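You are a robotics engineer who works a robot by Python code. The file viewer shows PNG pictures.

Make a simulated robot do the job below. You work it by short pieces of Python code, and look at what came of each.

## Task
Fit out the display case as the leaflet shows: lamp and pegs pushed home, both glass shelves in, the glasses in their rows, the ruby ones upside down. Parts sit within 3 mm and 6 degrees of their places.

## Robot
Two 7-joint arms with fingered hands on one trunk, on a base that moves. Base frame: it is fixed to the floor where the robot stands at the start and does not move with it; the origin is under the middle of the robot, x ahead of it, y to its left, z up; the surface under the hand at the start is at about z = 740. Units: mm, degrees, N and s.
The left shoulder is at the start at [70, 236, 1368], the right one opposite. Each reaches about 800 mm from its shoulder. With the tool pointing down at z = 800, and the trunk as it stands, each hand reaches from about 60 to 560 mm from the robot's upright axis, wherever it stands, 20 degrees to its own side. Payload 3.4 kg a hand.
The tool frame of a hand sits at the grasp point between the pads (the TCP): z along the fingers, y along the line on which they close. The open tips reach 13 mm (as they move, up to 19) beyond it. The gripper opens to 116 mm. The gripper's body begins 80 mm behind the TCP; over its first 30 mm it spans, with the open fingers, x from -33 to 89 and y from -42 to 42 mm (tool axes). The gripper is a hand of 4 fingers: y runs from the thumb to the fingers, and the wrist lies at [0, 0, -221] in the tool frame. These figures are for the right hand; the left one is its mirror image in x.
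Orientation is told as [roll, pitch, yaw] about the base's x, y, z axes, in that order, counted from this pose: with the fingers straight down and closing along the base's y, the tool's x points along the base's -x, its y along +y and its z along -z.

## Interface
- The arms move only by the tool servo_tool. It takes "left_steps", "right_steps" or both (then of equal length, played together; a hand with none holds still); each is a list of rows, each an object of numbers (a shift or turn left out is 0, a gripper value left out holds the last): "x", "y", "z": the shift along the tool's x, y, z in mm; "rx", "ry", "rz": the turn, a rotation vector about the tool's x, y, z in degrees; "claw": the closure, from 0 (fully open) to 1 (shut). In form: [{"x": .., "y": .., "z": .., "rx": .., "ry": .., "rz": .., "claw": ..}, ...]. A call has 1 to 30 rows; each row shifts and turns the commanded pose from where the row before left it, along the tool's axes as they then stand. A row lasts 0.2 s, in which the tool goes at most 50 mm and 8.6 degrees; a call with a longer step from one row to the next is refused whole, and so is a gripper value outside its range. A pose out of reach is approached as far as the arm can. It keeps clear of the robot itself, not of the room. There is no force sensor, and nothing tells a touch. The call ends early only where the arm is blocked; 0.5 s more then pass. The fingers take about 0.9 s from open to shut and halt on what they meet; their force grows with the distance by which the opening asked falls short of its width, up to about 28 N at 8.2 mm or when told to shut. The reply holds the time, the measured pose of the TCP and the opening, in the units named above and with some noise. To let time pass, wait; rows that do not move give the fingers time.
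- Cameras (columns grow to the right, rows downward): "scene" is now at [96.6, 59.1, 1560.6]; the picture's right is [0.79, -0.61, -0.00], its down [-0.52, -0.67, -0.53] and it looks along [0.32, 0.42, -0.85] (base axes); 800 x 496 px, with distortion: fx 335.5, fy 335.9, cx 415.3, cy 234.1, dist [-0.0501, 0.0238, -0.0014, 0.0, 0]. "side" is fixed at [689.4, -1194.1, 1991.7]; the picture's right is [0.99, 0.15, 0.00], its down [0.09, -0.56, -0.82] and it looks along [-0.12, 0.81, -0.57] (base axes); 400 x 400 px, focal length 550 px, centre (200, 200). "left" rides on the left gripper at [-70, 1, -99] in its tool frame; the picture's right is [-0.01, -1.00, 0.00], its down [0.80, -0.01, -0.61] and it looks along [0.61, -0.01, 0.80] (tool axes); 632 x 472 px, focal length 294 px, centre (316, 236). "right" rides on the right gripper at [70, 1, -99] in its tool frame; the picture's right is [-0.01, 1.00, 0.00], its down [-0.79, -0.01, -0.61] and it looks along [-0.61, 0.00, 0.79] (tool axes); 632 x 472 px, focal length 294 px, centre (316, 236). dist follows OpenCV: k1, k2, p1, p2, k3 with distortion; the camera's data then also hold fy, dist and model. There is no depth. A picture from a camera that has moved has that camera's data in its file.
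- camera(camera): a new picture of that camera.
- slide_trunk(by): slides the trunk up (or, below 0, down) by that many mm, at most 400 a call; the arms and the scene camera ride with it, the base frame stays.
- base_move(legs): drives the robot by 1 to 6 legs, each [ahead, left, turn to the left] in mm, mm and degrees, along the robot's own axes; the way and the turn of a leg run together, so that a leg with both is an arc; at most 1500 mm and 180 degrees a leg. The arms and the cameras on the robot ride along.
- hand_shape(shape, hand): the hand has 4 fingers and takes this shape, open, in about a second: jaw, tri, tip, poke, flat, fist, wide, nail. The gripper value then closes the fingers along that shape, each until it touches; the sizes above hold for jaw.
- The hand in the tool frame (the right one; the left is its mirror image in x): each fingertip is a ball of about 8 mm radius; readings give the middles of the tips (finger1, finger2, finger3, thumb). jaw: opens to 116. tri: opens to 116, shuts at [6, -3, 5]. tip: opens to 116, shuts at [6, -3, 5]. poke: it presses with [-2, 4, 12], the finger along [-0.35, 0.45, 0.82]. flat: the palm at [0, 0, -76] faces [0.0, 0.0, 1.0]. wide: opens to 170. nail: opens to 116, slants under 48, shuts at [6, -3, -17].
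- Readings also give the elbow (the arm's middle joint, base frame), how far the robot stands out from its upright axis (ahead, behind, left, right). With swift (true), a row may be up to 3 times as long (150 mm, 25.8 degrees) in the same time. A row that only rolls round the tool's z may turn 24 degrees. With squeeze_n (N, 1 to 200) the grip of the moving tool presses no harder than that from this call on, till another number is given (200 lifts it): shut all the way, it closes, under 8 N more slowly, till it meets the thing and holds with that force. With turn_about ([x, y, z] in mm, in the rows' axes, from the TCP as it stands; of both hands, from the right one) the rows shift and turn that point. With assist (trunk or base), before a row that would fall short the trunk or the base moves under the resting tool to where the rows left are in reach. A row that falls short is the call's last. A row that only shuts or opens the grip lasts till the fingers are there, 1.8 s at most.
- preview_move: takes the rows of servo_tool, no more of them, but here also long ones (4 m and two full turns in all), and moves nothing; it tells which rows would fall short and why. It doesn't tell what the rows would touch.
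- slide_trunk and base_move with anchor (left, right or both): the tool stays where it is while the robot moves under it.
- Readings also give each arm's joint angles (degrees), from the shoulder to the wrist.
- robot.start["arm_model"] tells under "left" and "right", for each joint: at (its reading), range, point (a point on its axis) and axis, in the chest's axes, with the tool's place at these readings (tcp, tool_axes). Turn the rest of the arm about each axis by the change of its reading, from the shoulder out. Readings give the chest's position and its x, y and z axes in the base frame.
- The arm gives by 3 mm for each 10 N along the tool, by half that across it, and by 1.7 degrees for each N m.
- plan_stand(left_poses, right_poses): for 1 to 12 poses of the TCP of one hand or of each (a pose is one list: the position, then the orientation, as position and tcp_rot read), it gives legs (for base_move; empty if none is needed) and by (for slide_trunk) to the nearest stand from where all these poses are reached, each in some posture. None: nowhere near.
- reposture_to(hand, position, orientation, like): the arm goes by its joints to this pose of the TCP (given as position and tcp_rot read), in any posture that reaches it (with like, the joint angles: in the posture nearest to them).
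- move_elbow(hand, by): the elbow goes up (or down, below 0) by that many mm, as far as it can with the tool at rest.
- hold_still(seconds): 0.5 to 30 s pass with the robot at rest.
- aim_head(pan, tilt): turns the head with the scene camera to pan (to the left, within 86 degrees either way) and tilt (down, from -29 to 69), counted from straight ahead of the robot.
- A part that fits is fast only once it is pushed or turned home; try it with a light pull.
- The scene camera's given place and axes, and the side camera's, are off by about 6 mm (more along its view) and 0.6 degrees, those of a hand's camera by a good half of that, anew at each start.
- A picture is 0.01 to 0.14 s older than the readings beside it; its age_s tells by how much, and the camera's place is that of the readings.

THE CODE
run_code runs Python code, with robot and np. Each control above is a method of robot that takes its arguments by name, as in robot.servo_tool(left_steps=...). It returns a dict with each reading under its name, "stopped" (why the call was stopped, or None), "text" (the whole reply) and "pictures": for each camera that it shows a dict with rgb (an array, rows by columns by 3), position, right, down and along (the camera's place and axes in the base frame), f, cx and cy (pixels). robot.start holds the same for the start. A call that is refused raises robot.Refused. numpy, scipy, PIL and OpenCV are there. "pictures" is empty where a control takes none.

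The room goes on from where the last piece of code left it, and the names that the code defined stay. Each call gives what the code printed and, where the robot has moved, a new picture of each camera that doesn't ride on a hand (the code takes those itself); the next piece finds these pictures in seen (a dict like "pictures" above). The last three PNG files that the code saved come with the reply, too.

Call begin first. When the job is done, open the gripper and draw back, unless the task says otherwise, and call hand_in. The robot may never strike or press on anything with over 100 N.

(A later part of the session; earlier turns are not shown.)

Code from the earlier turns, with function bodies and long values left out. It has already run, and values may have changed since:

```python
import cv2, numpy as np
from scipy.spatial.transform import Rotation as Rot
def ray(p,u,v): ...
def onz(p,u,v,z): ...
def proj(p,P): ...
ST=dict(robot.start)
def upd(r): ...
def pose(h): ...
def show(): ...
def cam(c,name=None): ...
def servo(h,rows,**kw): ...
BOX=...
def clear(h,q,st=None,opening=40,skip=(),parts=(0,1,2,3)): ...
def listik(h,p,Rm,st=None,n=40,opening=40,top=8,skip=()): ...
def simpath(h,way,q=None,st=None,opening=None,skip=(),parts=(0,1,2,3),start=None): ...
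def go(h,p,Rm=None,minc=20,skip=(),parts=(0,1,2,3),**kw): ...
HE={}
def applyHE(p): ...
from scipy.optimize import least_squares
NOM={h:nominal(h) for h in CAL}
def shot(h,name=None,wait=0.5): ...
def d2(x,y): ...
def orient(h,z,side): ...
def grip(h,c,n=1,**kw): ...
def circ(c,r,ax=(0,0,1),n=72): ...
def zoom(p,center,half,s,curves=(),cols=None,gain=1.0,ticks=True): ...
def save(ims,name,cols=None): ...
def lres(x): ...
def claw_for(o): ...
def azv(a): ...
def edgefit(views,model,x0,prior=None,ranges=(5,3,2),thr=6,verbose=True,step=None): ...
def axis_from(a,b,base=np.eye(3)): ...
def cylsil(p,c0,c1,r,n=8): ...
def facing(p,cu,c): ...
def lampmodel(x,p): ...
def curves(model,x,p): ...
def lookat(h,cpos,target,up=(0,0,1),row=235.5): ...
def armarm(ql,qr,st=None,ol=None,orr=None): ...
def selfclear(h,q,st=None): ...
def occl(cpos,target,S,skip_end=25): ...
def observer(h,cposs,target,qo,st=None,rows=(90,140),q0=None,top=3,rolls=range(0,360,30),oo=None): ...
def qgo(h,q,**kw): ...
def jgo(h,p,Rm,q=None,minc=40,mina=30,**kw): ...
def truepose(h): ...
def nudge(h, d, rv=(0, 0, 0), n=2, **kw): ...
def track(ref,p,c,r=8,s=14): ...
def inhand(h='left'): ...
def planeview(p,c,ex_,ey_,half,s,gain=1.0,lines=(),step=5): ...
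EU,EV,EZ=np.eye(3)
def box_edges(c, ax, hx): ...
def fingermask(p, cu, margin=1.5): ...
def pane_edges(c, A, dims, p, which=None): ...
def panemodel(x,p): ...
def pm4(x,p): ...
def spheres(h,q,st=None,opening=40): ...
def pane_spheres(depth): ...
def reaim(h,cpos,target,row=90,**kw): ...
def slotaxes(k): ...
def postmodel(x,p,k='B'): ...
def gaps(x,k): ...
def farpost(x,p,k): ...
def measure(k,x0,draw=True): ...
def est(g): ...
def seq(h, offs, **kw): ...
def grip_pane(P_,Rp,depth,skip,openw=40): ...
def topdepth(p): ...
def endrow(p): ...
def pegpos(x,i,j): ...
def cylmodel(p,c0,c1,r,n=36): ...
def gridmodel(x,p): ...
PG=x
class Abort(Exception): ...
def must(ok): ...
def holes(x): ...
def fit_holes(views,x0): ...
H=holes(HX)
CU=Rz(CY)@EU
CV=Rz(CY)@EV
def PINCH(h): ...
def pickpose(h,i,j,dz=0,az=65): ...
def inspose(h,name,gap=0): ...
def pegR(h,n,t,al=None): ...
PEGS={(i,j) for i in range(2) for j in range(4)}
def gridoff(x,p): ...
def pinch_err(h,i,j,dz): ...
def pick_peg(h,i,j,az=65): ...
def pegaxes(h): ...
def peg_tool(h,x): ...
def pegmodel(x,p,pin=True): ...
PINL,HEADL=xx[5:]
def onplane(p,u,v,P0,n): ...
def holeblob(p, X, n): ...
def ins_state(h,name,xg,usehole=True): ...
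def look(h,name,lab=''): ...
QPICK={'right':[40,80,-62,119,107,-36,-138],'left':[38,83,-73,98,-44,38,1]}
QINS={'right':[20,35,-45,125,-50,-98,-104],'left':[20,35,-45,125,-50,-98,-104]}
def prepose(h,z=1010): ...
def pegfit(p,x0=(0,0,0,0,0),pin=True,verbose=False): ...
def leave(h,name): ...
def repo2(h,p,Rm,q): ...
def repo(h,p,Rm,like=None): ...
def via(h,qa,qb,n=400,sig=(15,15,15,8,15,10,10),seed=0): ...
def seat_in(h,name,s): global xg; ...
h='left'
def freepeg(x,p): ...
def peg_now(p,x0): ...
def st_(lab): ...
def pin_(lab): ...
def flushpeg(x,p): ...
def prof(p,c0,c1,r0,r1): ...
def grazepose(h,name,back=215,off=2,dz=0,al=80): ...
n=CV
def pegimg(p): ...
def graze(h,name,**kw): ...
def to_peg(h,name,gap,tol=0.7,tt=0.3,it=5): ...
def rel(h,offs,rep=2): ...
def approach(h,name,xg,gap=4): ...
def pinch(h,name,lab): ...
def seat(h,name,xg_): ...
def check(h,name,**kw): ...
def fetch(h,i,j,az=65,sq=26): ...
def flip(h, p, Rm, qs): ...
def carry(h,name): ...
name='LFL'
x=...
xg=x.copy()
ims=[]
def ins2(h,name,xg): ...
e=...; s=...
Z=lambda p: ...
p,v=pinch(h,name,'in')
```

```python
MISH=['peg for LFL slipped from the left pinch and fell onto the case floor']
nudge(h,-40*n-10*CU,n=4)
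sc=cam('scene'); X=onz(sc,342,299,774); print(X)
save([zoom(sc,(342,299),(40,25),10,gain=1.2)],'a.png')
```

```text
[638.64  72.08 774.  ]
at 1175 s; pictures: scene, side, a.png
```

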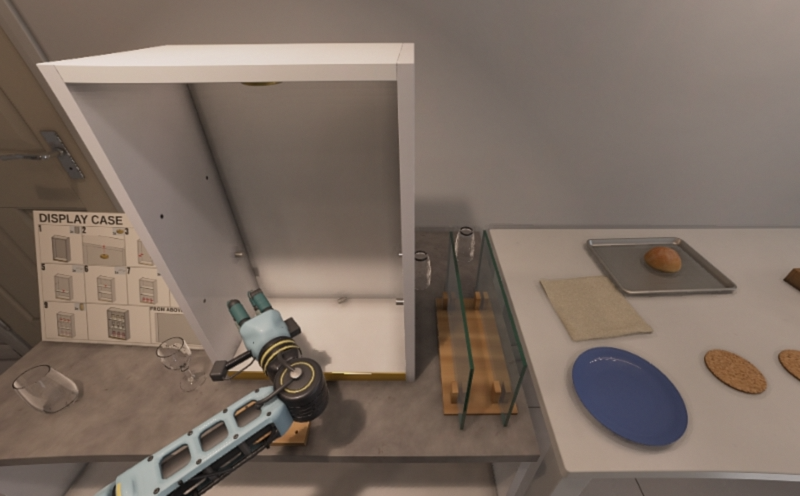

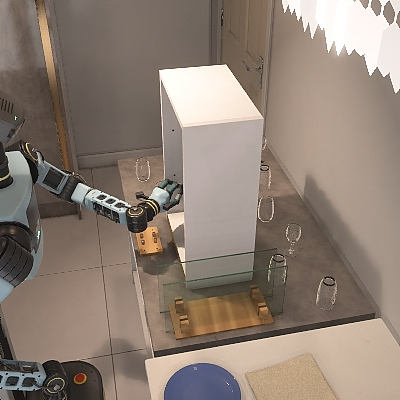

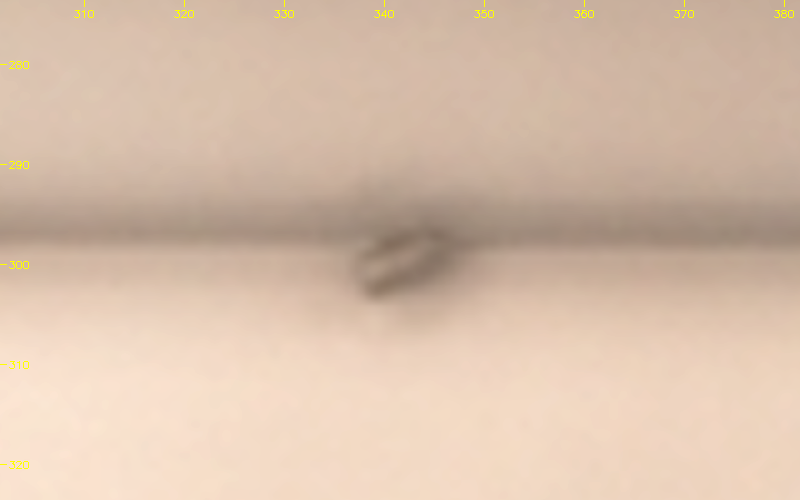

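```python
Xp=np.array([640,72,774.])
def pitchR(h,az,pitch): 
    d=azv(az)*np.cos(np.radians(pitch))-EZ*np.sin(np.radians(pitch)); return orient(h,d,azv(az)*np.sin(np.radians(pitch))+EZ*np.cos(np.radians(pitch)))
for az,pt in((0,30),(0,45),(-20,35),(-30,45)):
    Rm=pitchR(h,az,pt); pp=Xp-Rm[:,2]*60+[0,0,15]; print(az,pt,pp); listik(h,pp,Rm,opening=40,top=3); print('  cart',simpath(h,[(np.array([450,130,930.]),pose(h)[1]),(np.array([470,100,900.]),Rm),(pp,Rm)]))
```

```text
0 30 [588.04  72.   819.  ]
  [ 26  15 -29  80  -7 -43 127] m 38 elb [114. 187. 922.] (22.5, 'case_f', 3) (107.5, 'block', 1)
  [ 40  30 -57  80  -2 -45 153] m 19 elb [149. 244. 973.] (22.5, 'case_f', 3) (110.3, 'block', 1)
  [  91   25 -135   80    9  -42 -147] m 12 elb [ 232.  226. 1136.] (22.6, 'case_f', 3) (110.4, 'block', 1)
  cart (True, (22.5, 'case_f', 3), array([  76.45,   33.03, -111.61,   79.92,    5.94,  -43.57, -166.31]), 1.0)
0 45 [597.57  72.   831.43]
  [ 39  16 -33  74  11 -60 120] m 39 elb [161. 190. 959.] (28.1, 'case_b', 3) (101.7, 'pegRFL', 1)
  [ 49  26 -55  74  22 -56 134] m 38 elb [179. 228. 997.] (28.0, 'case_b', 3) (101.7, 'pegRFL', 1)
  [  92   26 -126   74 -133   35   -5] m 21 elb [ 232.  228. 1147.] (28.1, 'case_b', 3) (101.7, 'pegRFL', 1)
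  cart (True, (28.0, 'case_b', 3), array([ 101.54,   17.  , -144.92,   73.51,   50.76,  -26.53, -171.  ]), 1.0)
-20 35 [593.81  88.81 823.41]
  [ 50  40 -65  75  41 -27 115] m 57 elb [ 157.  284. 1016.] (25.0, 'case_b', 3) (66.1, 'case_l', 1)
  [ 34  29 -36  75  39 -37  93] m 52 elb [134. 247. 962.] (25.0, 'case_b', 3) (72.2, 'case_l', 1)
  [  29   20  -22   75 -145   42  -98] m 19 elb [125. 214. 939.] (25.1, 'case_b', 3) (73.6, 'case_l', 1)
  cart (True, (27.5, 'case_f', 3), array([  89.64,   35.46, -129.4 ,   75.41,    2.45,  -13.05, -161.43]), 1.0)
-30 45 [603.26  93.21 831.43]
  [ 65  38 -79  64  80 -33  82] m 61 elb [ 190.  274. 1061.] (10.5, 'case_b', 3) (37.6, 'case_l', 1)
  [  59   36  -68   64 -106   37 -100] m 58 elb [ 184.  269. 1042.] (10.6, 'case_b', 3) (38.8, 'case_l', 1)
  [ 45  26 -36  64  55 -50  71] m 49 elb [170. 235. 990.] (10.5, 'case_b', 3) (43.8, 'case_l', 1)
  cart (np.False_, (20.6, 'case_b', 3), array([  98.51,   25.84, -145.2 ,   63.64,   -3.26,    9.33, -146.49]), 1.0)
at 1175 s; pictures: none, as the robot has not moved
```

```python
def dirv(az,pitch): return azv(az)*np.cos(np.radians(pitch))-EZ*np.sin(np.radians(pitch))
grip(h,claw_for(60),squeeze_n=200)
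Rm=orient(h,dirv(10,30),CV); pp=Xp-Rm[:,2]*75+[0,-45,25]
way=[(np.array([450,120,930.]),pose(h)[1]),(np.array([480,60,900.]),Rm),(pp,Rm)]
print(simpath(h,way))
for w in way: must(go(h,*w,minc=12,quiet=True))
p1=shot(h); print(p1['position'],proj(p1,Xp)); show()
save([p1['rgb'],zoom(p1,Xp,(40,30),8)],'a.png',2)
```

```text
(True, (22.5, 'case_f', 3), array([  38.3 ,   15.76,  -52.62,   78.81,  -14.39,  -61.42, -117.77]), 15.615657901225191)
[485.19  70.34 893.04] [273.7  69.5]
left C [576.94  15.08 837.9 ] x [ 0.12 -0.99 -0.07] y [-0.51 -0.   -0.86] z [ 0.85  0.14 -0.51] open 59.5 jaw q [37.8, 16.9, -52.5, 81.0, -13.7, -62.4, -118.3] elbow [158.63 185.84 950.8 ]
right C [  19.23 -452.53  582.7 ] x [-0.28  0.94 -0.19] y [ 0.96  0.26 -0.11] z [-0.05 -0.22 -0.97] open 25.0 jaw q [-54.7, 20.0, 0.2, 114.5, 0.4, -64.8, -0.5] elbow [-213.47 -434.    981.5 ]
base [ -93.94 -107.24    0.2 ] chest z 1151.6 out [704.0, 263.0, 369.0, 391.0] t 1183.1
at 1183 s; pictures: scene, side, a.png
```

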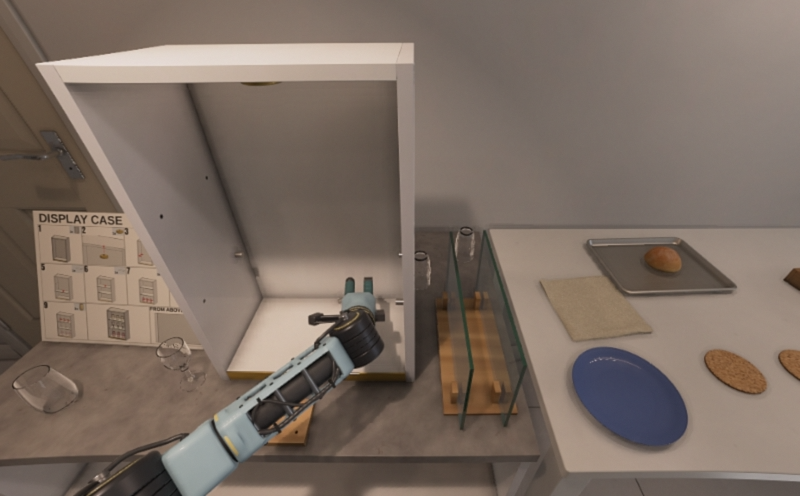

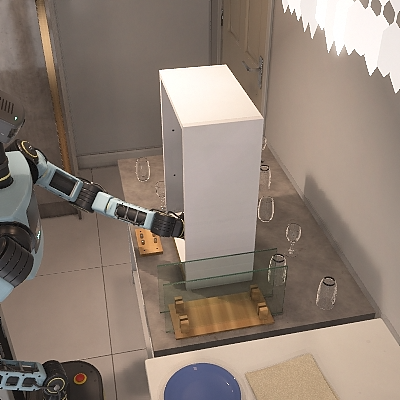

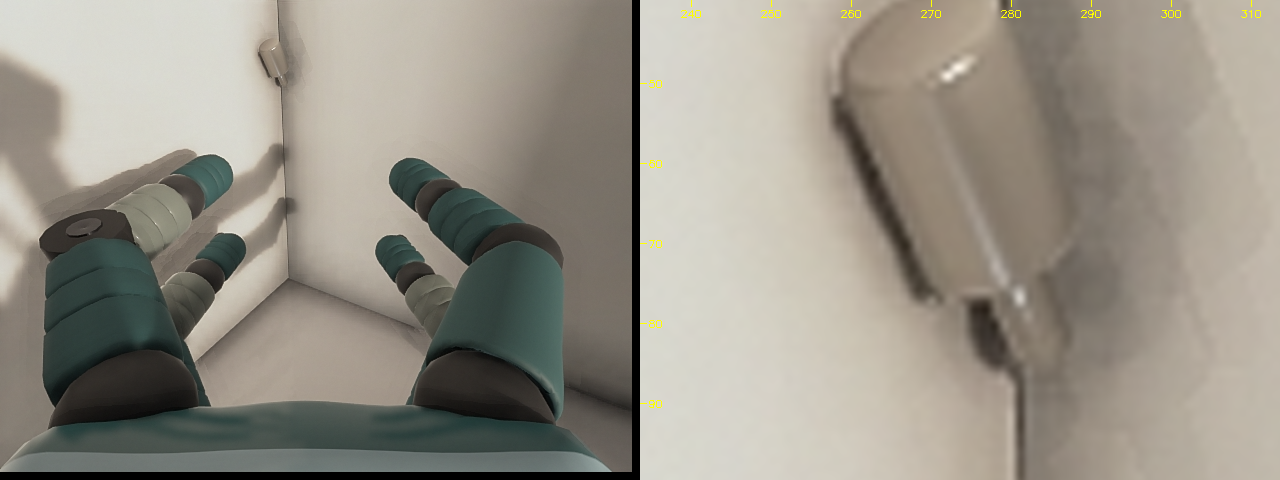

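```python
nudge(h,(-10,25,60),n=5); p2=shot(h)
def lying(x,p):
    # x: shoulder centre u,v,z, azimuth of pin
    s=np.array(x[:3]); a=azv(x[3]); out=[]
    out+=cylsil(p,s-14*a,s-0.7*a,5.9,16); out+=cylsil(p,s+3*a,s+6.5*a,2.45,5)
    for c,sg in((s,1),(s-HEADL*a,-1)):
        cu=circ(c,5.8,a,48); vis=(p['position']-c)@a*sg>0
        out.append((cu,(np.ones(48,bool) if vis else facing(p,cu,c))[:len(cu)] if not vis else np.ones(len(cu),bool)))
    return out
e1=onz(p1,269,44,774); e2=onz(p1,283,84,774); print(e1,e2); a_=(e2-e1)/np.linalg.norm(e2-e1)
xl=edgefit([p1,p2],lying,np.r_[e1+14.7*a_,np.degrees(np.arctan2(a_[1],a_[0]))],prior=[4,4,2,10],ranges=(5,3,2),thr=3)
print(onz(p1,281,98,xl[2]-6),onz(p1,278,5,xl[2]-6),onz(p1,289,278,xl[2]-6))
save([zoom(p,xl[:3],(30,30),8,curves(lying,xl,p)) for p in(p1,p2)],'a.png',2)
must(go(h,np.array([470,70,930.]),minc=12))
out=[]
for shp in('tip','nail','poke'):
    upd(robot.hand_shape(shape=shp,hand=h)); print(shp,'open',ST[h+'_fingertips'])
    for c in((0.6,0.8,0.9,1) if shp!='poke' else ()):
        grip(h,c); print('  ',c,ST[h+'_opening'],ST[h+'_fingertips'])
        if c==0.8: out.append(shot(h)['rgb'])
    if shp=='poke': out.append(shot(h)['rgb'])
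save(out,'b.png',3)
```

```text
[636.87  84.08 774.  ] [648.54  64.46 774.  ]
edgefit [636.11  70.82 779.43 -57.98] n 207 med 0.57 inl 0.59
[646.74  56.79 773.43] [647.19 102.63 773.43] [648.5  -82.19 773.43]
left at [471.11  68.44 929.3 ] err [-1.11  1.56  0.7 ] [0.09 0.11 0.01] open 59.5
tip open [[-18.7, 65.1, 4.5], [18.9, 64.2, 5.0], [18.7, -64.9, 5.2], [-18.5, -65.3, 4.1]]
   0.6 45.7 [[-19.2, 31.8, 5.5], [18.6, 31.3, 4.6], [17.7, -31.2, 4.6], [-18.9, -30.7, 5.0]]
   0.8 24.6 [[-18.0, 19.0, 3.7], [18.1, 17.7, 3.3], [18.7, -19.7, 4.2], [-19.0, -19.6, 3.8]]
   0.9 12.9 [[-19.0, 14.0, 4.0], [18.3, 14.0, 3.7], [19.5, -12.3, 4.1], [-19.0, -13.9, 5.2]]
   1 0.0 [[-19.4, 5.6, 6.0], [19.3, 4.1, 3.9], [19.1, -5.8, 4.0], [-18.4, -3.6, 3.9]]
nail open [[-19.4, 62.8, 6.4], [19.0, 59.0, 6.9], [18.9, -61.8, 6.0], [-18.6, -59.0, 7.8]]
   0.6 46.0 [[-19.5, 26.9, -14.5], [19.2, 26.9, -14.1], [18.9, -26.7, -13.9], [-19.3, -27.8, -14.0]]
   0.8 22.0 [[-19.5, 13.9, -20.7], [19.5, 15.3, -20.5], [18.9, -14.8, -22.0], [-18.8, -17.0, -19.8]]
   0.9 11.1 [[-19.6, 12.7, -17.9], [18.6, 11.5, -17.8], [18.8, -13.1, -17.7], [-19.3, -12.4, -18.1]]
   1 0.2 [[-18.9, 4.8, -19.1], [19.3, 5.2, -18.7], [19.5, -4.5, -19.3], [-19.3, -5.3, -18.9]]
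poke open [[-19.3, 11.6, -17.1], [18.8, 11.4, -19.0], [19.2, -11.9, -16.1], [-1.9, 1.7, 5.0]]
at 1203 s; pictures: scene, side, a.png, b.png
```

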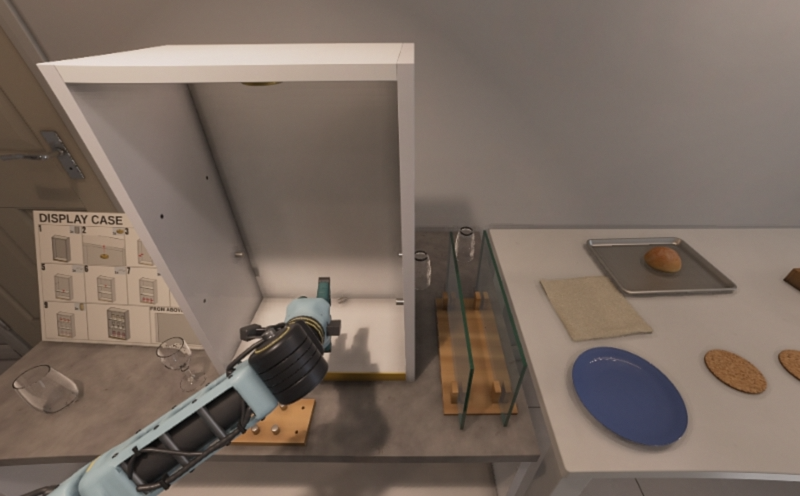

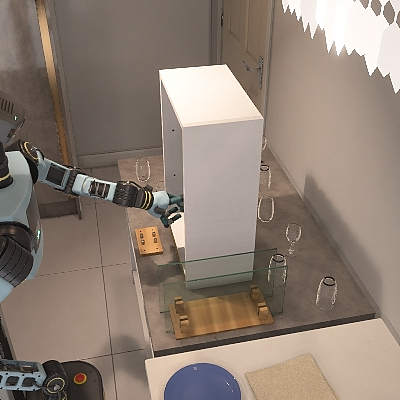

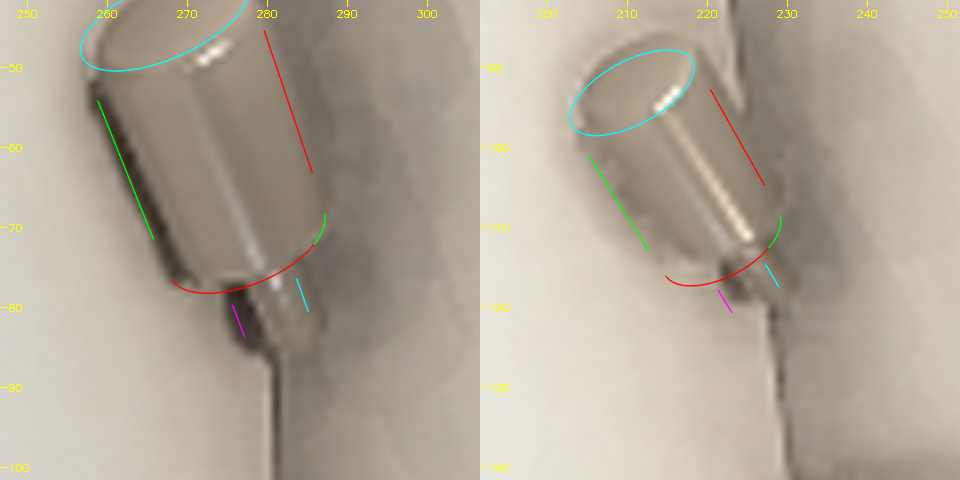

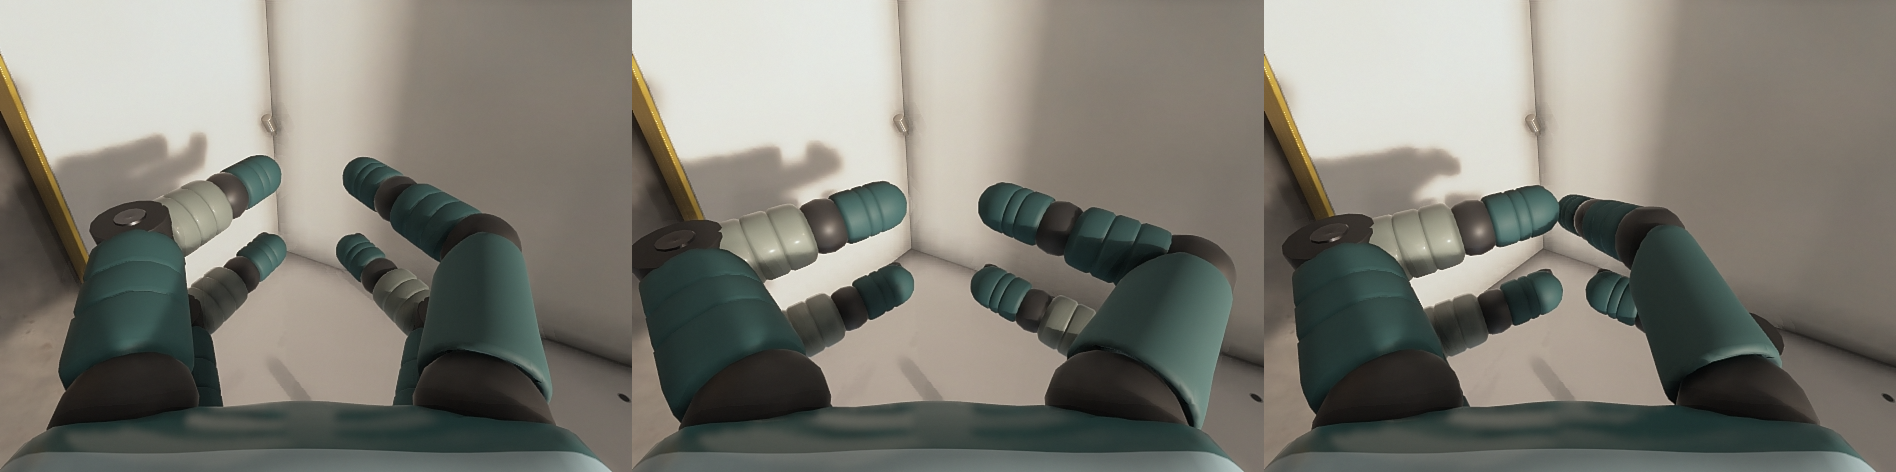

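```python
def tipshots(h,plan=(('jaw',(0,0.2,0.4,0.6,0.8)),('nail',(0.4,0.6,0.8)))):
    out=[]
    for shp,cs in plan:
        upd(robot.hand_shape(shape=shp,hand=h))
        for c in cs:
            grip(h,c,n=2); T=[]
            p=shot(h); T.append(p['tips'])
            p['T']=np.mean(T,0); p['shape']=shp; out.append(p)
    upd(robot.hand_shape(shape='jaw',hand=h)); return out
print(clear(h,ST[h+'_joint angles'],None,116))
TL=tipshots('left')
def toolpic(p,t=None,Rc=None):
    t0,Rc0,f=HE[p['h']]; t=t0 if t is None else t; Rc=Rc0 if Rc is None else Rc
    q=dict(p); q['position']=t; q['right'],q['down'],q['along']=Rc[:,0],Rc[:,1],Rc[:,2]; return q
out=[]
for p in TL[:1]+TL[2:3]+TL[4:5]+TL[6:7]:
    q=toolpic(p); out.append(zoom(q,(316,220),(210,80),3,[circ(c,8,(c-q['position'])/np.linalg.norm(c-q['position']),48) for c in p['T']]))
save(out,'a.png',1)
```

```text
(91.4, 'case_f', 3)
at 1221 s; pictures: scene, side, a.png
```

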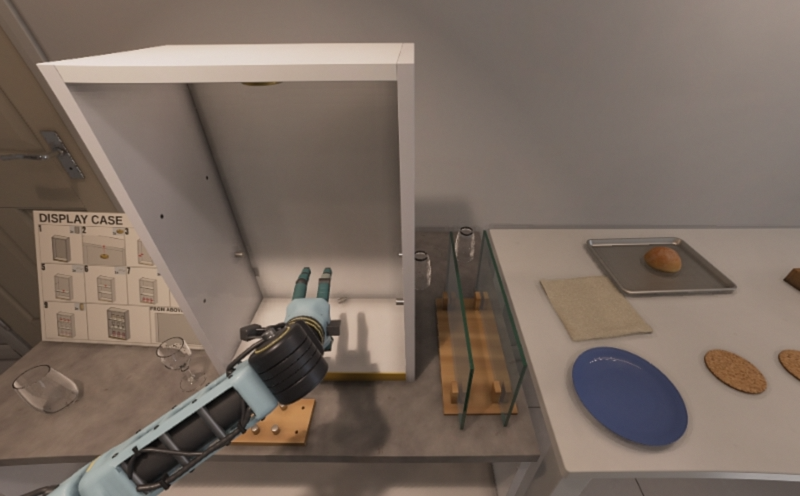

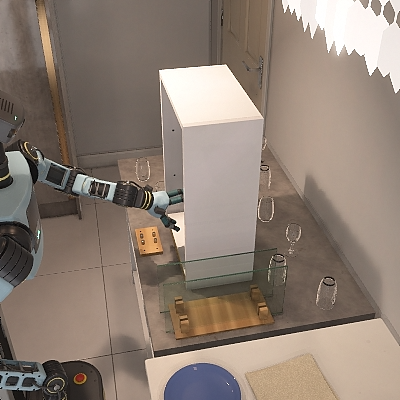

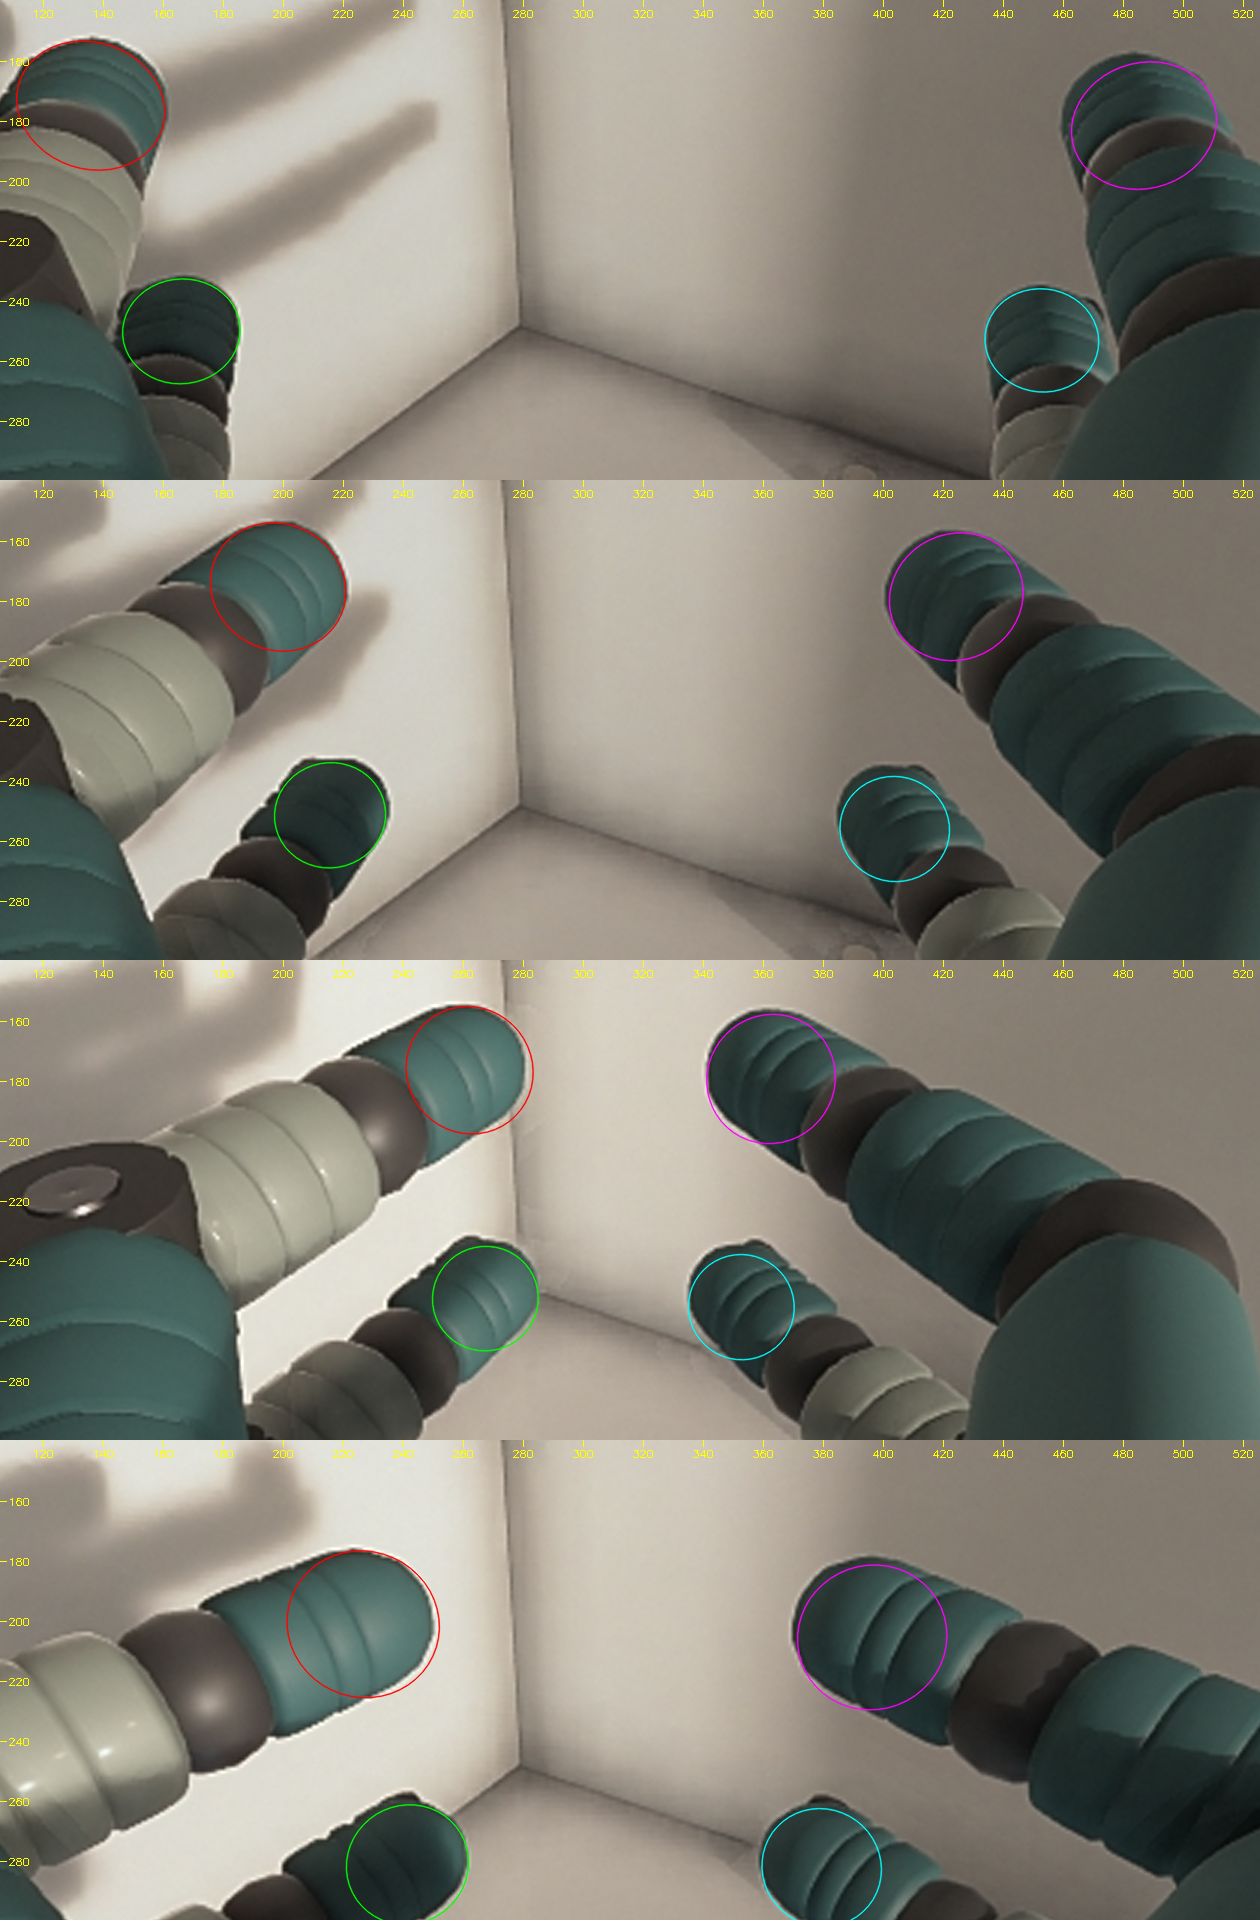

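```python
def ballarc(q,c,r,far):
    d=c-q['position']; D=np.linalg.norm(d); d/=D
    rt=q['right']-d*(q['right']@d); rt/=np.linalg.norm(rt); dn=np.cross(d,rt)
    sg=1 if (c-q['position'])@q['right']<0 else -1       # inner side
    ph=np.radians(np.linspace(-25 if abs(c[1])>45 else -45,55 if far else 90,24))
    return c+r*D/np.sqrt(D*D-r*r)*(np.cos(ph)[:,None]*rt*sg-np.sin(ph)[:,None]*dn)
def tipcal(TS,r=8.0,verbose=True):
    hh=TS[0]['h']; obs=[]
    for p in TS:
        q=toolpic(p)
        for c in p['T']:
            c=c.copy(); c[0]=19*np.sign(c[0]); far=(c[0]>0)==(hh=='left')
            x=edgefit([q],lambda x,q:[ballarc(q,c+x[0]*q['right']+x[1]*q['down'],r,far)],[0,0],prior=[3,3],ranges=(4,2,2),verbose=False)
            obs.append((c,proj(q,c+x[0]*q['right']+x[1]*q['down']),x,far))
    t0,Rc0,f=HE[hh]
    def res(x):
        q=toolpic(TS[0],t0+Rc0@x[:3],Rc0@Rot.from_rotvec(np.radians(x[3:6])).as_matrix())
        return np.r_[np.concatenate([(proj(q,c)-uv)/1.2 for c,uv,_,_ in obs]),x[3:6]/0.12]
    so=least_squares(res,np.zeros(6),loss='soft_l1'); J=so.jac; sd=np.sqrt(np.diag(np.linalg.inv(J.T@J)))
    print(hh,'r',r,'cam shift right,down,along',so.x[:3],'rot',so.x[3:],'sd',sd,'rms',np.sqrt(np.mean(so.fun**2)))
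    print('  near mean',np.mean([o[2] for o in obs if not o[3]],0),'far mean',np.mean([o[2] for o in obs if o[3]],0))
    return so.x
for r in(7.8,8.0,8.2): xL=tipcal(TL,r)
q=toolpic(TL[4]); c=TL[4]['T'][0]
for p in TL[3:5]:
    q=toolpic(p)
    for c in p['T'][[0,3]]: edgefit([q],lambda x,q:[ballarc(q,c+x[0]*q['right']+x[1]*q['down'],8+x[2],False)],[0,0,0],prior=[3,3,1],ranges=(4,2,2))
```

```text
left r 7.8 cam shift right,down,along [ 0.29  0.89 -1.28] rot [-0.07 -0.02 -0.01] sd [0.29 0.31 0.3  0.14 0.11 0.09] rms 0.856069858216573
  near mean [-0.29 -0.63] far mean [-0.2  -1.47]
left r 8.0 cam shift right,down,along [ 0.29  0.73 -0.77] rot [-0.08 -0.02 -0.01] sd [0.29 0.33 0.3  0.15 0.12 0.09] rms 0.9769793387386967
  near mean [-0.29 -0.54] far mean [-0.2  -1.45]
left r 8.2 cam shift right,down,along [ 0.27  0.58 -0.27] rot [-0.1  -0.02 -0.  ] sd [0.3  0.37 0.32 0.17 0.12 0.1 ] rms 1.1114505013449054
  near mean [-0.3  -0.45] far mean [-0.2  -1.41]
edgefit [ 0.09 -0.5  -0.33] n 24 med 0.03 inl 1.0
edgefit [-0.58 -0.43 -0.29] n 24 med 0.01 inl 1.0
edgefit [-0.69 -0.5  -0.29] n 24 med 0.01 inl 1.0
edgefit [-0.39 -1.04 -0.37] n 24 med 0.02 inl 1.0
at 1221 s; pictures: none, as the robot has not moved
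```

```python
print(clear('right',ST['right_joint angles'],None,116),selfclear('right',np.array(ST['right_joint angles']),None))
grip('right',0.8,squeeze_n=200)
TR=tipshots('right')
xL=tipcal(TL,7.7); xR=tipcal(TR,7.7)
grip('right',claw_for(23))
print(NOM['left'][0],NOM['right'][0]); 
for hh,x in(('left',xL),('right',xR)): print(hh,HE[hh][0],HE[hh][0]+HE[hh][1]@x[:3])
```

```text
(182.3, 'table', 3) 117.48226779836182
left r 7.7 cam shift right,down,along [ 0.3   0.96 -1.53] rot [-0.06 -0.02 -0.01] sd [0.29 0.3  0.3  0.13 0.11 0.09] rms 0.8076453788559685
  near mean [-0.29 -0.68] far mean [-0.2  -1.49]
right r 7.7 cam shift right,down,along [-0.04 -0.29 -1.46] rot [-0.01  0.06 -0.05] sd [0.33 0.27 0.33 0.12 0.13 0.1 ] rms 0.8346319545276212
  near mean [0.04 0.63] far mean [-0.21 -0.08]
[-69.08   1.85 -98.66] [ 68.29   0.85 -98.81]
left [-69.23  -0.42 -97.97] [-69.39  -0.72 -99.77]
right [  72.55    3.29 -101.45] [  73.67    3.26 -102.43]
at 1241 s; pictures: scene, side
```

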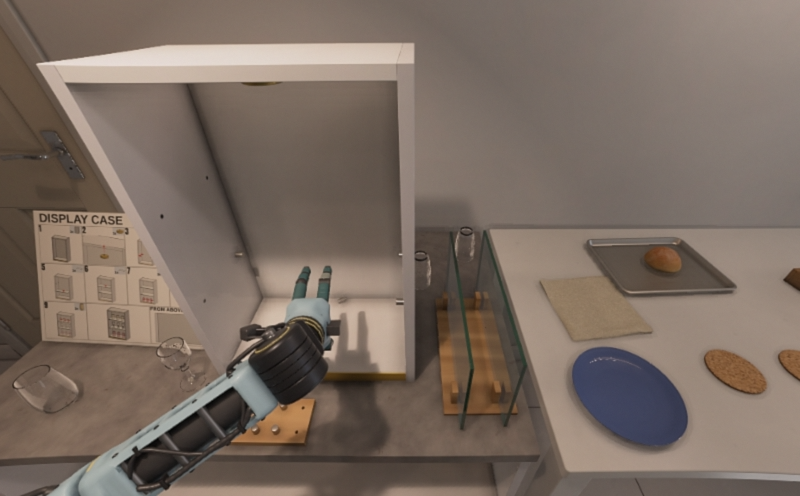

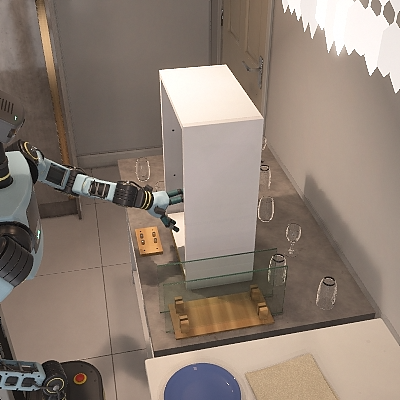

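```python
HE0={k:(v[0].copy(),v[1].copy(),v[2]) for k,v in HE.items()}
for hh,d in(('left',(0.3,0.8,-0.75)),('right',(0,-0.45,-0.75))):
    HE[hh]=(HE0[hh][0]+HE0[hh][1]@np.array(d),HE0[hh][1],HE0[hh][2])
BOX['loosepeg']=((630,58,768),(651,90,781))
grip(h,claw_for(23),squeeze_n=200)
CS=[]
pm,Rp=prepose(h)
for nm,gap,du,dz in(('LFL',45,-10,40),('LFL',30,0,-25),('LFL',30,30,30),('LFU',30,0,-30),('LFU',35,20,30),('LBU',35,-15,30),('LBU',35,-15,-35)):
    pp,Rm=inspose(h,nm,gap)
    if go(h,pp+du*CU+dz*EZ,Rm,minc=8,quiet=True): CS.append(shot(h))
for p in CS:
    for nm in('LFL','LFU','LBU'):
        uv=proj(p,H[nm])
        if 5<uv[0]<627 and 5<uv[1]<150 and (H[nm]-p['position'])@p['along']>0:
            b=holeblob(p,H[nm],CV); print(nm,uv,b)
```

```text
left at [ 484.24  219.71 1085.2 ] err [2.53 1.46 2.16] [ 0.21 -0.08  0.33] open 22.3
left at [ 604.02  215.5  1084.2 ] err [ 2.52  1.36 -1.84] [ 0.21 -0.08  0.13] open 22.3
LFL [222.3   66.11] (np.float64(220.74055944055945), np.float64(63.74456452638271))
LFU [618.53  75.83] None
LFL [371.97  81.68] (np.float64(375.03816282058443), np.float64(81.15516567022406))
LFL [210.54  14.84] (np.float64(211.08983779558335), np.float64(11.057396912253273))
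LFU [391.05  80.75] (np.float64(391.9442447218772), np.float64(78.885600366037))
LFU [212.5   23.39] (np.float64(210.77764449291166), np.float64(21.666357688113415))
LBU [243.95  89.2 ] (np.float64(244.4113992113753), np.float64(91.45847771537818))
LBU [386.24  93.34] (np.float64(389.20731548007836), np.float64(94.1157413455258))
at 1260 s; pictures: scene, side
```

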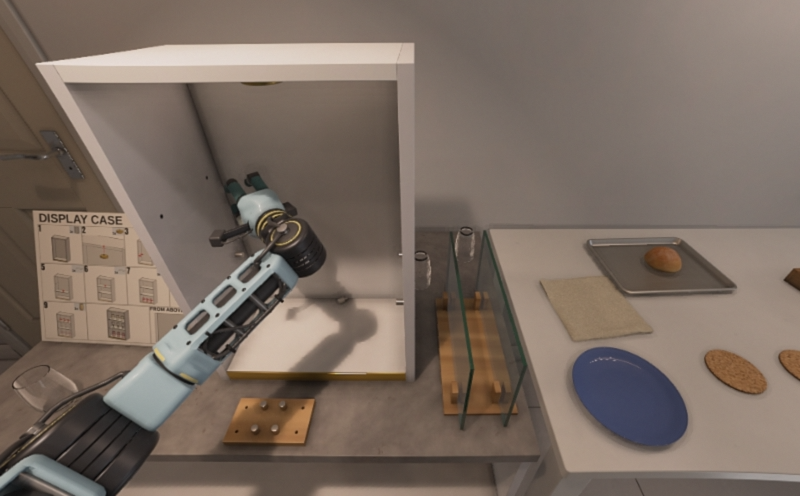

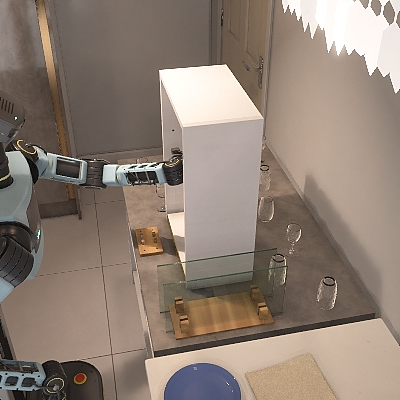

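```python
for nm,al,gap,du,dz in(('LBU',28,60,-30,-20),('LFU',30,70,20,-40),('LFL',28,70,30,20)):
    Rm=pegR(h,CV,CU,al); pp=H[nm]-CV*(10+gap)-Rm@PINCH(h)+du*CU+dz*EZ
    if go(h,pp,Rm,minc=10,quiet=True): CS.append(shot(h))
def holeobs(pics,names):
    ob=[]
    for p in pics:
        for nm in names:
            uv=proj(p,H[nm])
            if 8<uv[0]<624 and 8<uv[1]<150 and (H[nm]-p['position'])@p['along']>0:
                b=holeblob(p,H[nm],CV)
                if b: ob.append((nm,p,np.array(b)))
    return ob
ob=holeobs(CS,('LFL','LFU','LBU')); print(len(ob))
def HL(x,nm): return np.array([x[0],x[1],x[2]])+CU*(x[3] if nm[1]=='B' else 0)+EZ*(x[4] if nm[2]=='U' else 0)
def res(x): return np.concatenate([(proj(p,HL(x,nm))-b)*np.linalg.norm(HL(x,nm)-p['position'])/330/0.5 for nm,p,b in ob])
so=least_squares(res,np.r_[H['LFL'],134.8,179.6],loss='soft_l1'); print(so.x,np.sqrt(np.diag(np.linalg.inv(so.jac.T@so.jac))),np.round(so.fun,1)); print(H['LFL'],H['LBU'])
xHL=so.x
```

```text
8
[474.23 277.01 938.45 135.79 179.31] [0.71 0.59 0.37 0.64 0.46] [ 1.1  1.1 -0.  -0.4 -1.   0.2  1.6  0.7  0.1 -0.9 -0.4 -1.5 -1.1 -0.1  0.2  0.7]
[476.77 278.28 937.79] [ 611.51  279.05 1117.36]
at 1267 s; pictures: scene, side
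```

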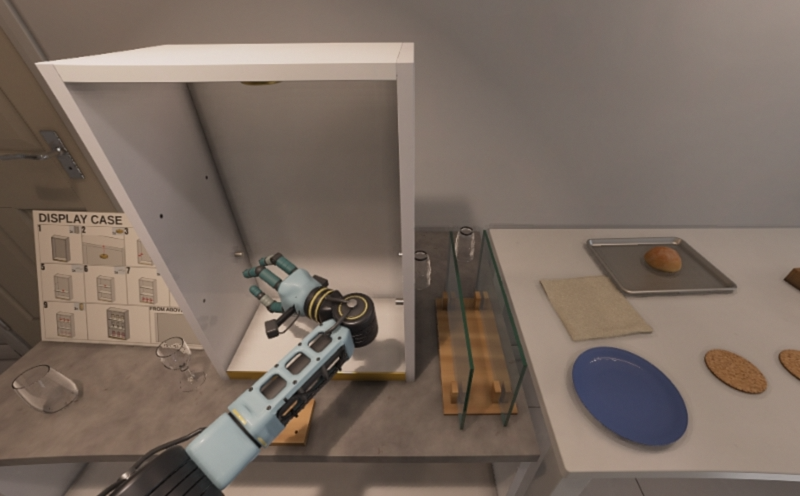

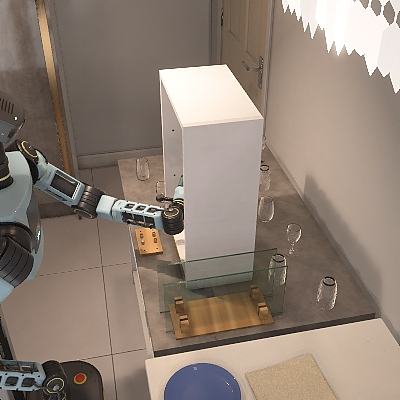

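```python
for p in CS[7:]:
    print([(nm,np.round(proj(p,H[nm]))) for nm in('LFL','LFU','LBU','LBL')])
save([p['rgb'] for p in CS[7:]],'a.png',3)
```

```text
[('LFL', array([-796., -671.])), ('LFU', array([ 450., -586.])), ('LBU', array([347., 110.])), ('LBL', array([ 26., 105.]))]
[('LFL', array([-19., -12.])), ('LFU', array([406.,  -6.])), ('LBU', array([359., 176.])), ('LBL', array([147., 174.]))]
[('LFL', array([268., -31.])), ('LFU', array([699., -22.])), ('LBU', array([505., 175.])), ('LBL', array([289., 173.]))]
at 1267 s; pictures: a.png
```

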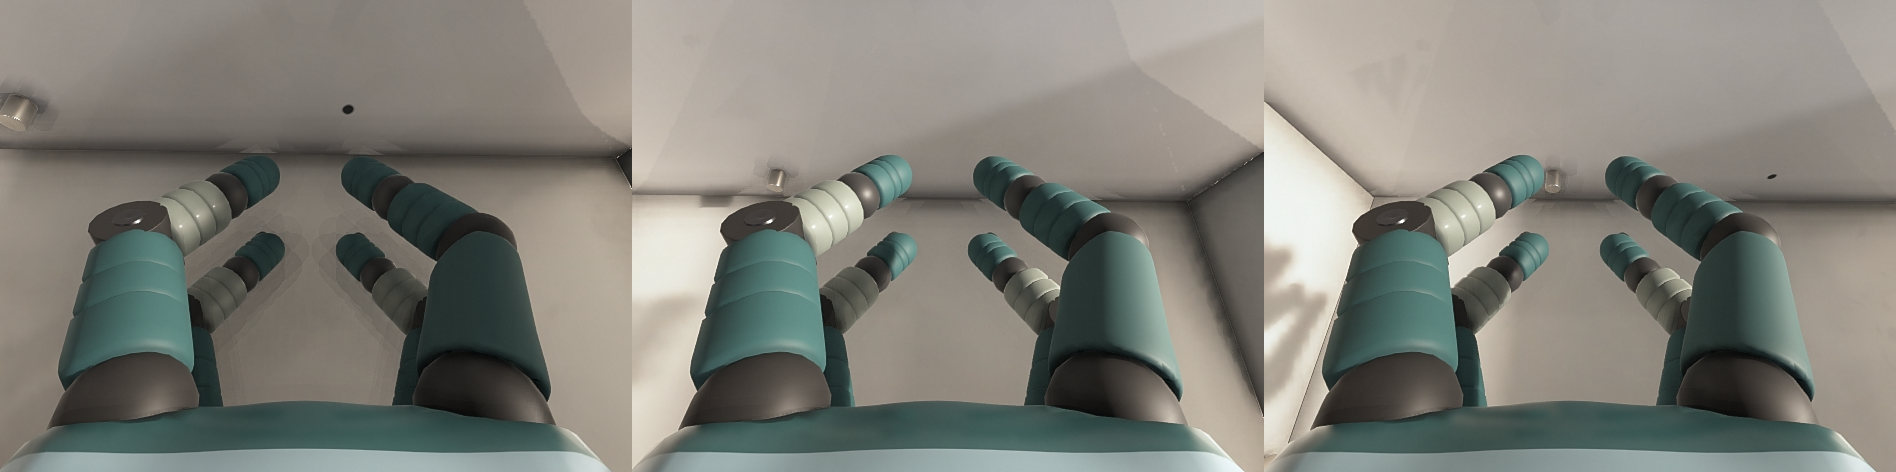

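```python
for nm,al,gap,du,dz in(('LFL',28,45,-5,20),('LFL',33,30,-10,-10),('LFU',33,40,-5,-40),('LBU',25,30,-12,0)):
    Rm=pegR(h,CV,CU,al); pp=H[nm]-CV*(10+gap)-Rm@PINCH(h)+du*CU+dz*EZ
    if go(h,pp,Rm,minc=8,quiet=True): CS.append(shot(h))
ob=holeobs(CS,('LFL','LFU','LBU')); print(len(ob))
so=least_squares(res,np.r_[H['LFL'],134.8,179.6],loss='soft_l1'); print(so.x,np.sqrt(np.diag(np.linalg.inv(so.jac.T@so.jac))),np.round(so.fun,1))
xHL=so.x
```

```text
12
[474.12 276.71 938.34 135.33 179.53] [0.56 0.51 0.28 0.51 0.35] [ 0.8  1.5 -0.2  0.  -1.4  0.6  1.8  1.2  0.2 -0.4 -0.5 -1.6 -0.6 -0.2  0.5  0.2  0.7  0.  -0.1 -1.5 -0.5 -1.2 -0.2  0.8]
at 1276 s; pictures: scene, side
```

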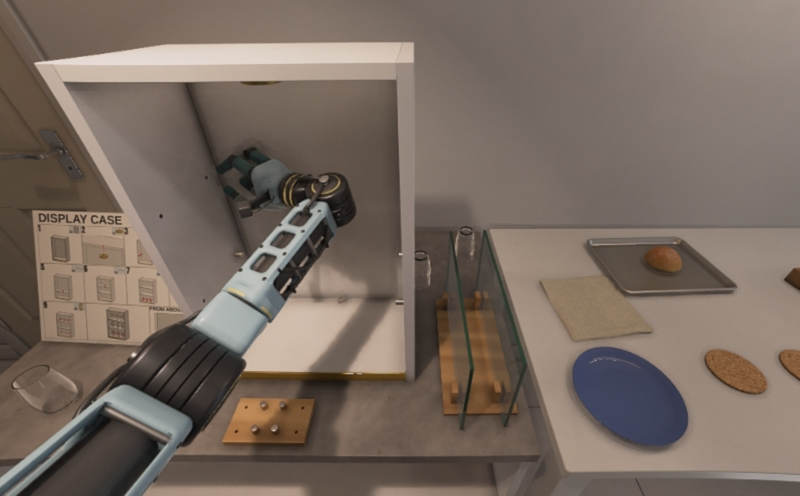

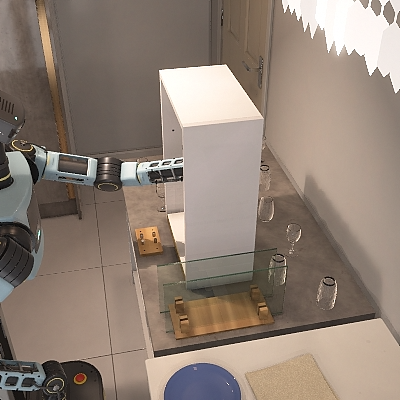

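```python
for hh,d in(('left',(0.3,0.8,0.6)),('right',(0,-0.45,0.3))):
    HE[hh]=(HE0[hh][0]+HE0[hh][1]@np.array(d),HE0[hh][1],HE0[hh][2])
for p in CS: applyHE(p)
so=least_squares(res,np.r_[H['LFL'],134.8,179.6],loss='soft_l1'); print(so.x)
for nm in('LFL','LBL','LFU','LBU'): H[nm]=HL([475.9,277.4,938.25,135.2,179.55],nm)
pm,Rp=prepose(h); pp,Rm=inspose(h,'LBU',55); must(go(h,pp-25*CU,Rm,minc=8,quiet=True)); must(go(h,pm,Rp,minc=15,quiet=True))
pp,Rm=pickpose(h,0,2,130); flip(h,pp+[0,-20,0],Rm,QPICK[h])
BS=[]
for dz,az,d in((45,65,(0,0,0)),(25,50,(0,0,0)),(25,85,(0,0,0)),(18,65,(0,0,0))):
    pp,Rm=pickpose(h,0,2,dz,az)
    if go(h,pp+d,Rm,minc=10,skip=('block',),quiet=True): BS.append(shot(h))
for p in BS: edgefit([p],gridoff,[0,0,0],prior=[3,3,3],ranges=(4,2,2))
edgefit(BS,gridoff,[0,0,0],prior=[3,3,3],ranges=(4,2,2))
```

```text
[475.25 276.77 938.36 135.12 179.52]
base [-240.01 -110.77    0.1 ]
left repo err [ 0.44 -0.97 -0.37] [ 0.09  0.09 -0.05] q [30.2, 59.7, -52.3, 121.9, -55.7, -27.5, -44.2]
left repo err [-0.31 -0.16  0.76] [ 0.24 -0.04 -0.05] q [49.1, 90.5, -66.1, 117.6, -56.7, 42.0, 29.9]
base [ -98.64 -109.73   -0.1 ]
left at [340.62 169.33 822.8 ] err [-1.55 -1.68  2.86] [-0.33 -0.   -0.05] open 22.0
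left at [339.89 169.39 808.8 ] err [ 1.3  -0.39 -3.14] [-0.24 -0.02  0.05] open 22.0
edgefit [ 0.19  0.51 -0.53] n 257 med 0.24 inl 0.85
edgefit [ 0.    1.14 -0.39] n 230 med 0.25 inl 0.84
edgefit [ 0.55  0.12 -0.25] n 230 med 0.27 inl 0.8
edgefit [ 0.2   0.31 -0.82] n 157 med 0.25 inl 0.93
edgefit [ 0.27  0.5  -0.64] n 881 med 0.43 inl 0.71
at 1299 s; pictures: scene, side
```

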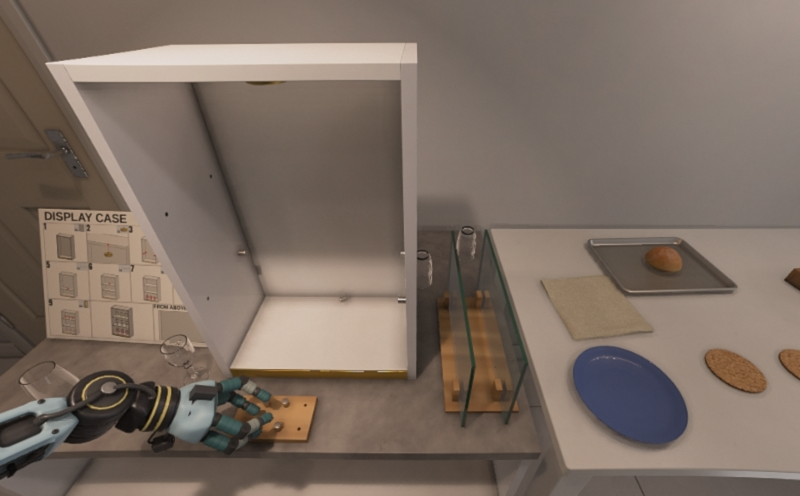

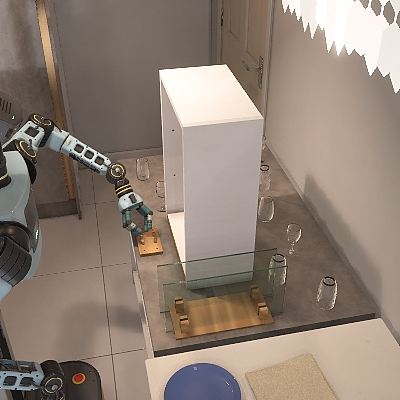

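```python
def fgap(p):
    # inner edges of the near tips in the picture -> gap in mm, centre column
    hh=p['h']; q=toolpic(p); out=[]
    for sg in(1,-1):
        c=PINCH(hh)+[0,12.5*sg,0]
        def m(x,q):
            cu=ballarc(q,c+x[0]*q['right']+x[1]*q['down'],7.7,False); return [cu]
        x=edgefit([q],m,[0,0],prior=[2,1],ranges=(4,2,2),verbose=False); out.append(c+x[0]*q['right']+x[1]*q['down'])
    return out[0][1]-out[1][1]-15.4,(out[0][1]+out[1][1])/2
def inhand(h,x0=(0,0,0,0,0),lab=''):
    p=shot(h); x=edgefit([p],pegmodel,x0,prior=[2,1,1,2,3],ranges=(4,2,2),thr=4,verbose=False); g=fgap(p)
    print('  ',lab,'t',ST['t'],'gap %.2f mid %.2f'%g,'open',ST[h+'_opening'],'xg',x); ims.append(zoom(p,(311,158),(30,42),5,gain=1.2)); return x,g[0],p
ims=[]; i,j=0,2
PG[0]+=0.2; PG[1]+=0.3
p,x=pick_peg(h,i,j,65)
servo(h,[{'claw':claw_for(15)}]); grip(h,1,squeeze_n=7); inhand(h,lab='grip')
nudge(h,(0,0,5),n=3); inhand(h,lab='+5')
nudge(h,(0,0,12),n=4); xg,g,p=inhand(h,lab='+17'); PEGS.discard((i,j))
upd(robot.hold_still(seconds=5)); xg,g,p=inhand(h,lab='later')
save(ims,'a.png',4)
```

```text
hover [  0.12  -0.93 -17.19] [ 0.07  0.03 -0.76]
 err t,y,z [ 0.18  0.26 -5.93] [-0.39  0.33  0.39]
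 err t,y,z [ 0.18 -0.05  0.36] [-0.31  1.68 -0.42]
   grip t 1305.3 gap 8.18 mid -0.61 open 11.1 xg [-0.42 -0.76 -0.38 -4.96  3.62]
   +5 t 1306.8 gap 8.14 mid -0.77 open 11.1 xg [ 5.49 -1.44  2.22  3.86  7.07]
   +17 t 1308.5 gap 8.12 mid -0.93 open 11.1 xg [ 0.52 -0.9   0.19 -2.32  2.15]
   later t 1314.0 gap 7.91 mid -1.02 open 10.5 xg [ 0.6  -0.9   0.3  -2.02  1.08]
at 1314 s; pictures: scene, side, a.png
```

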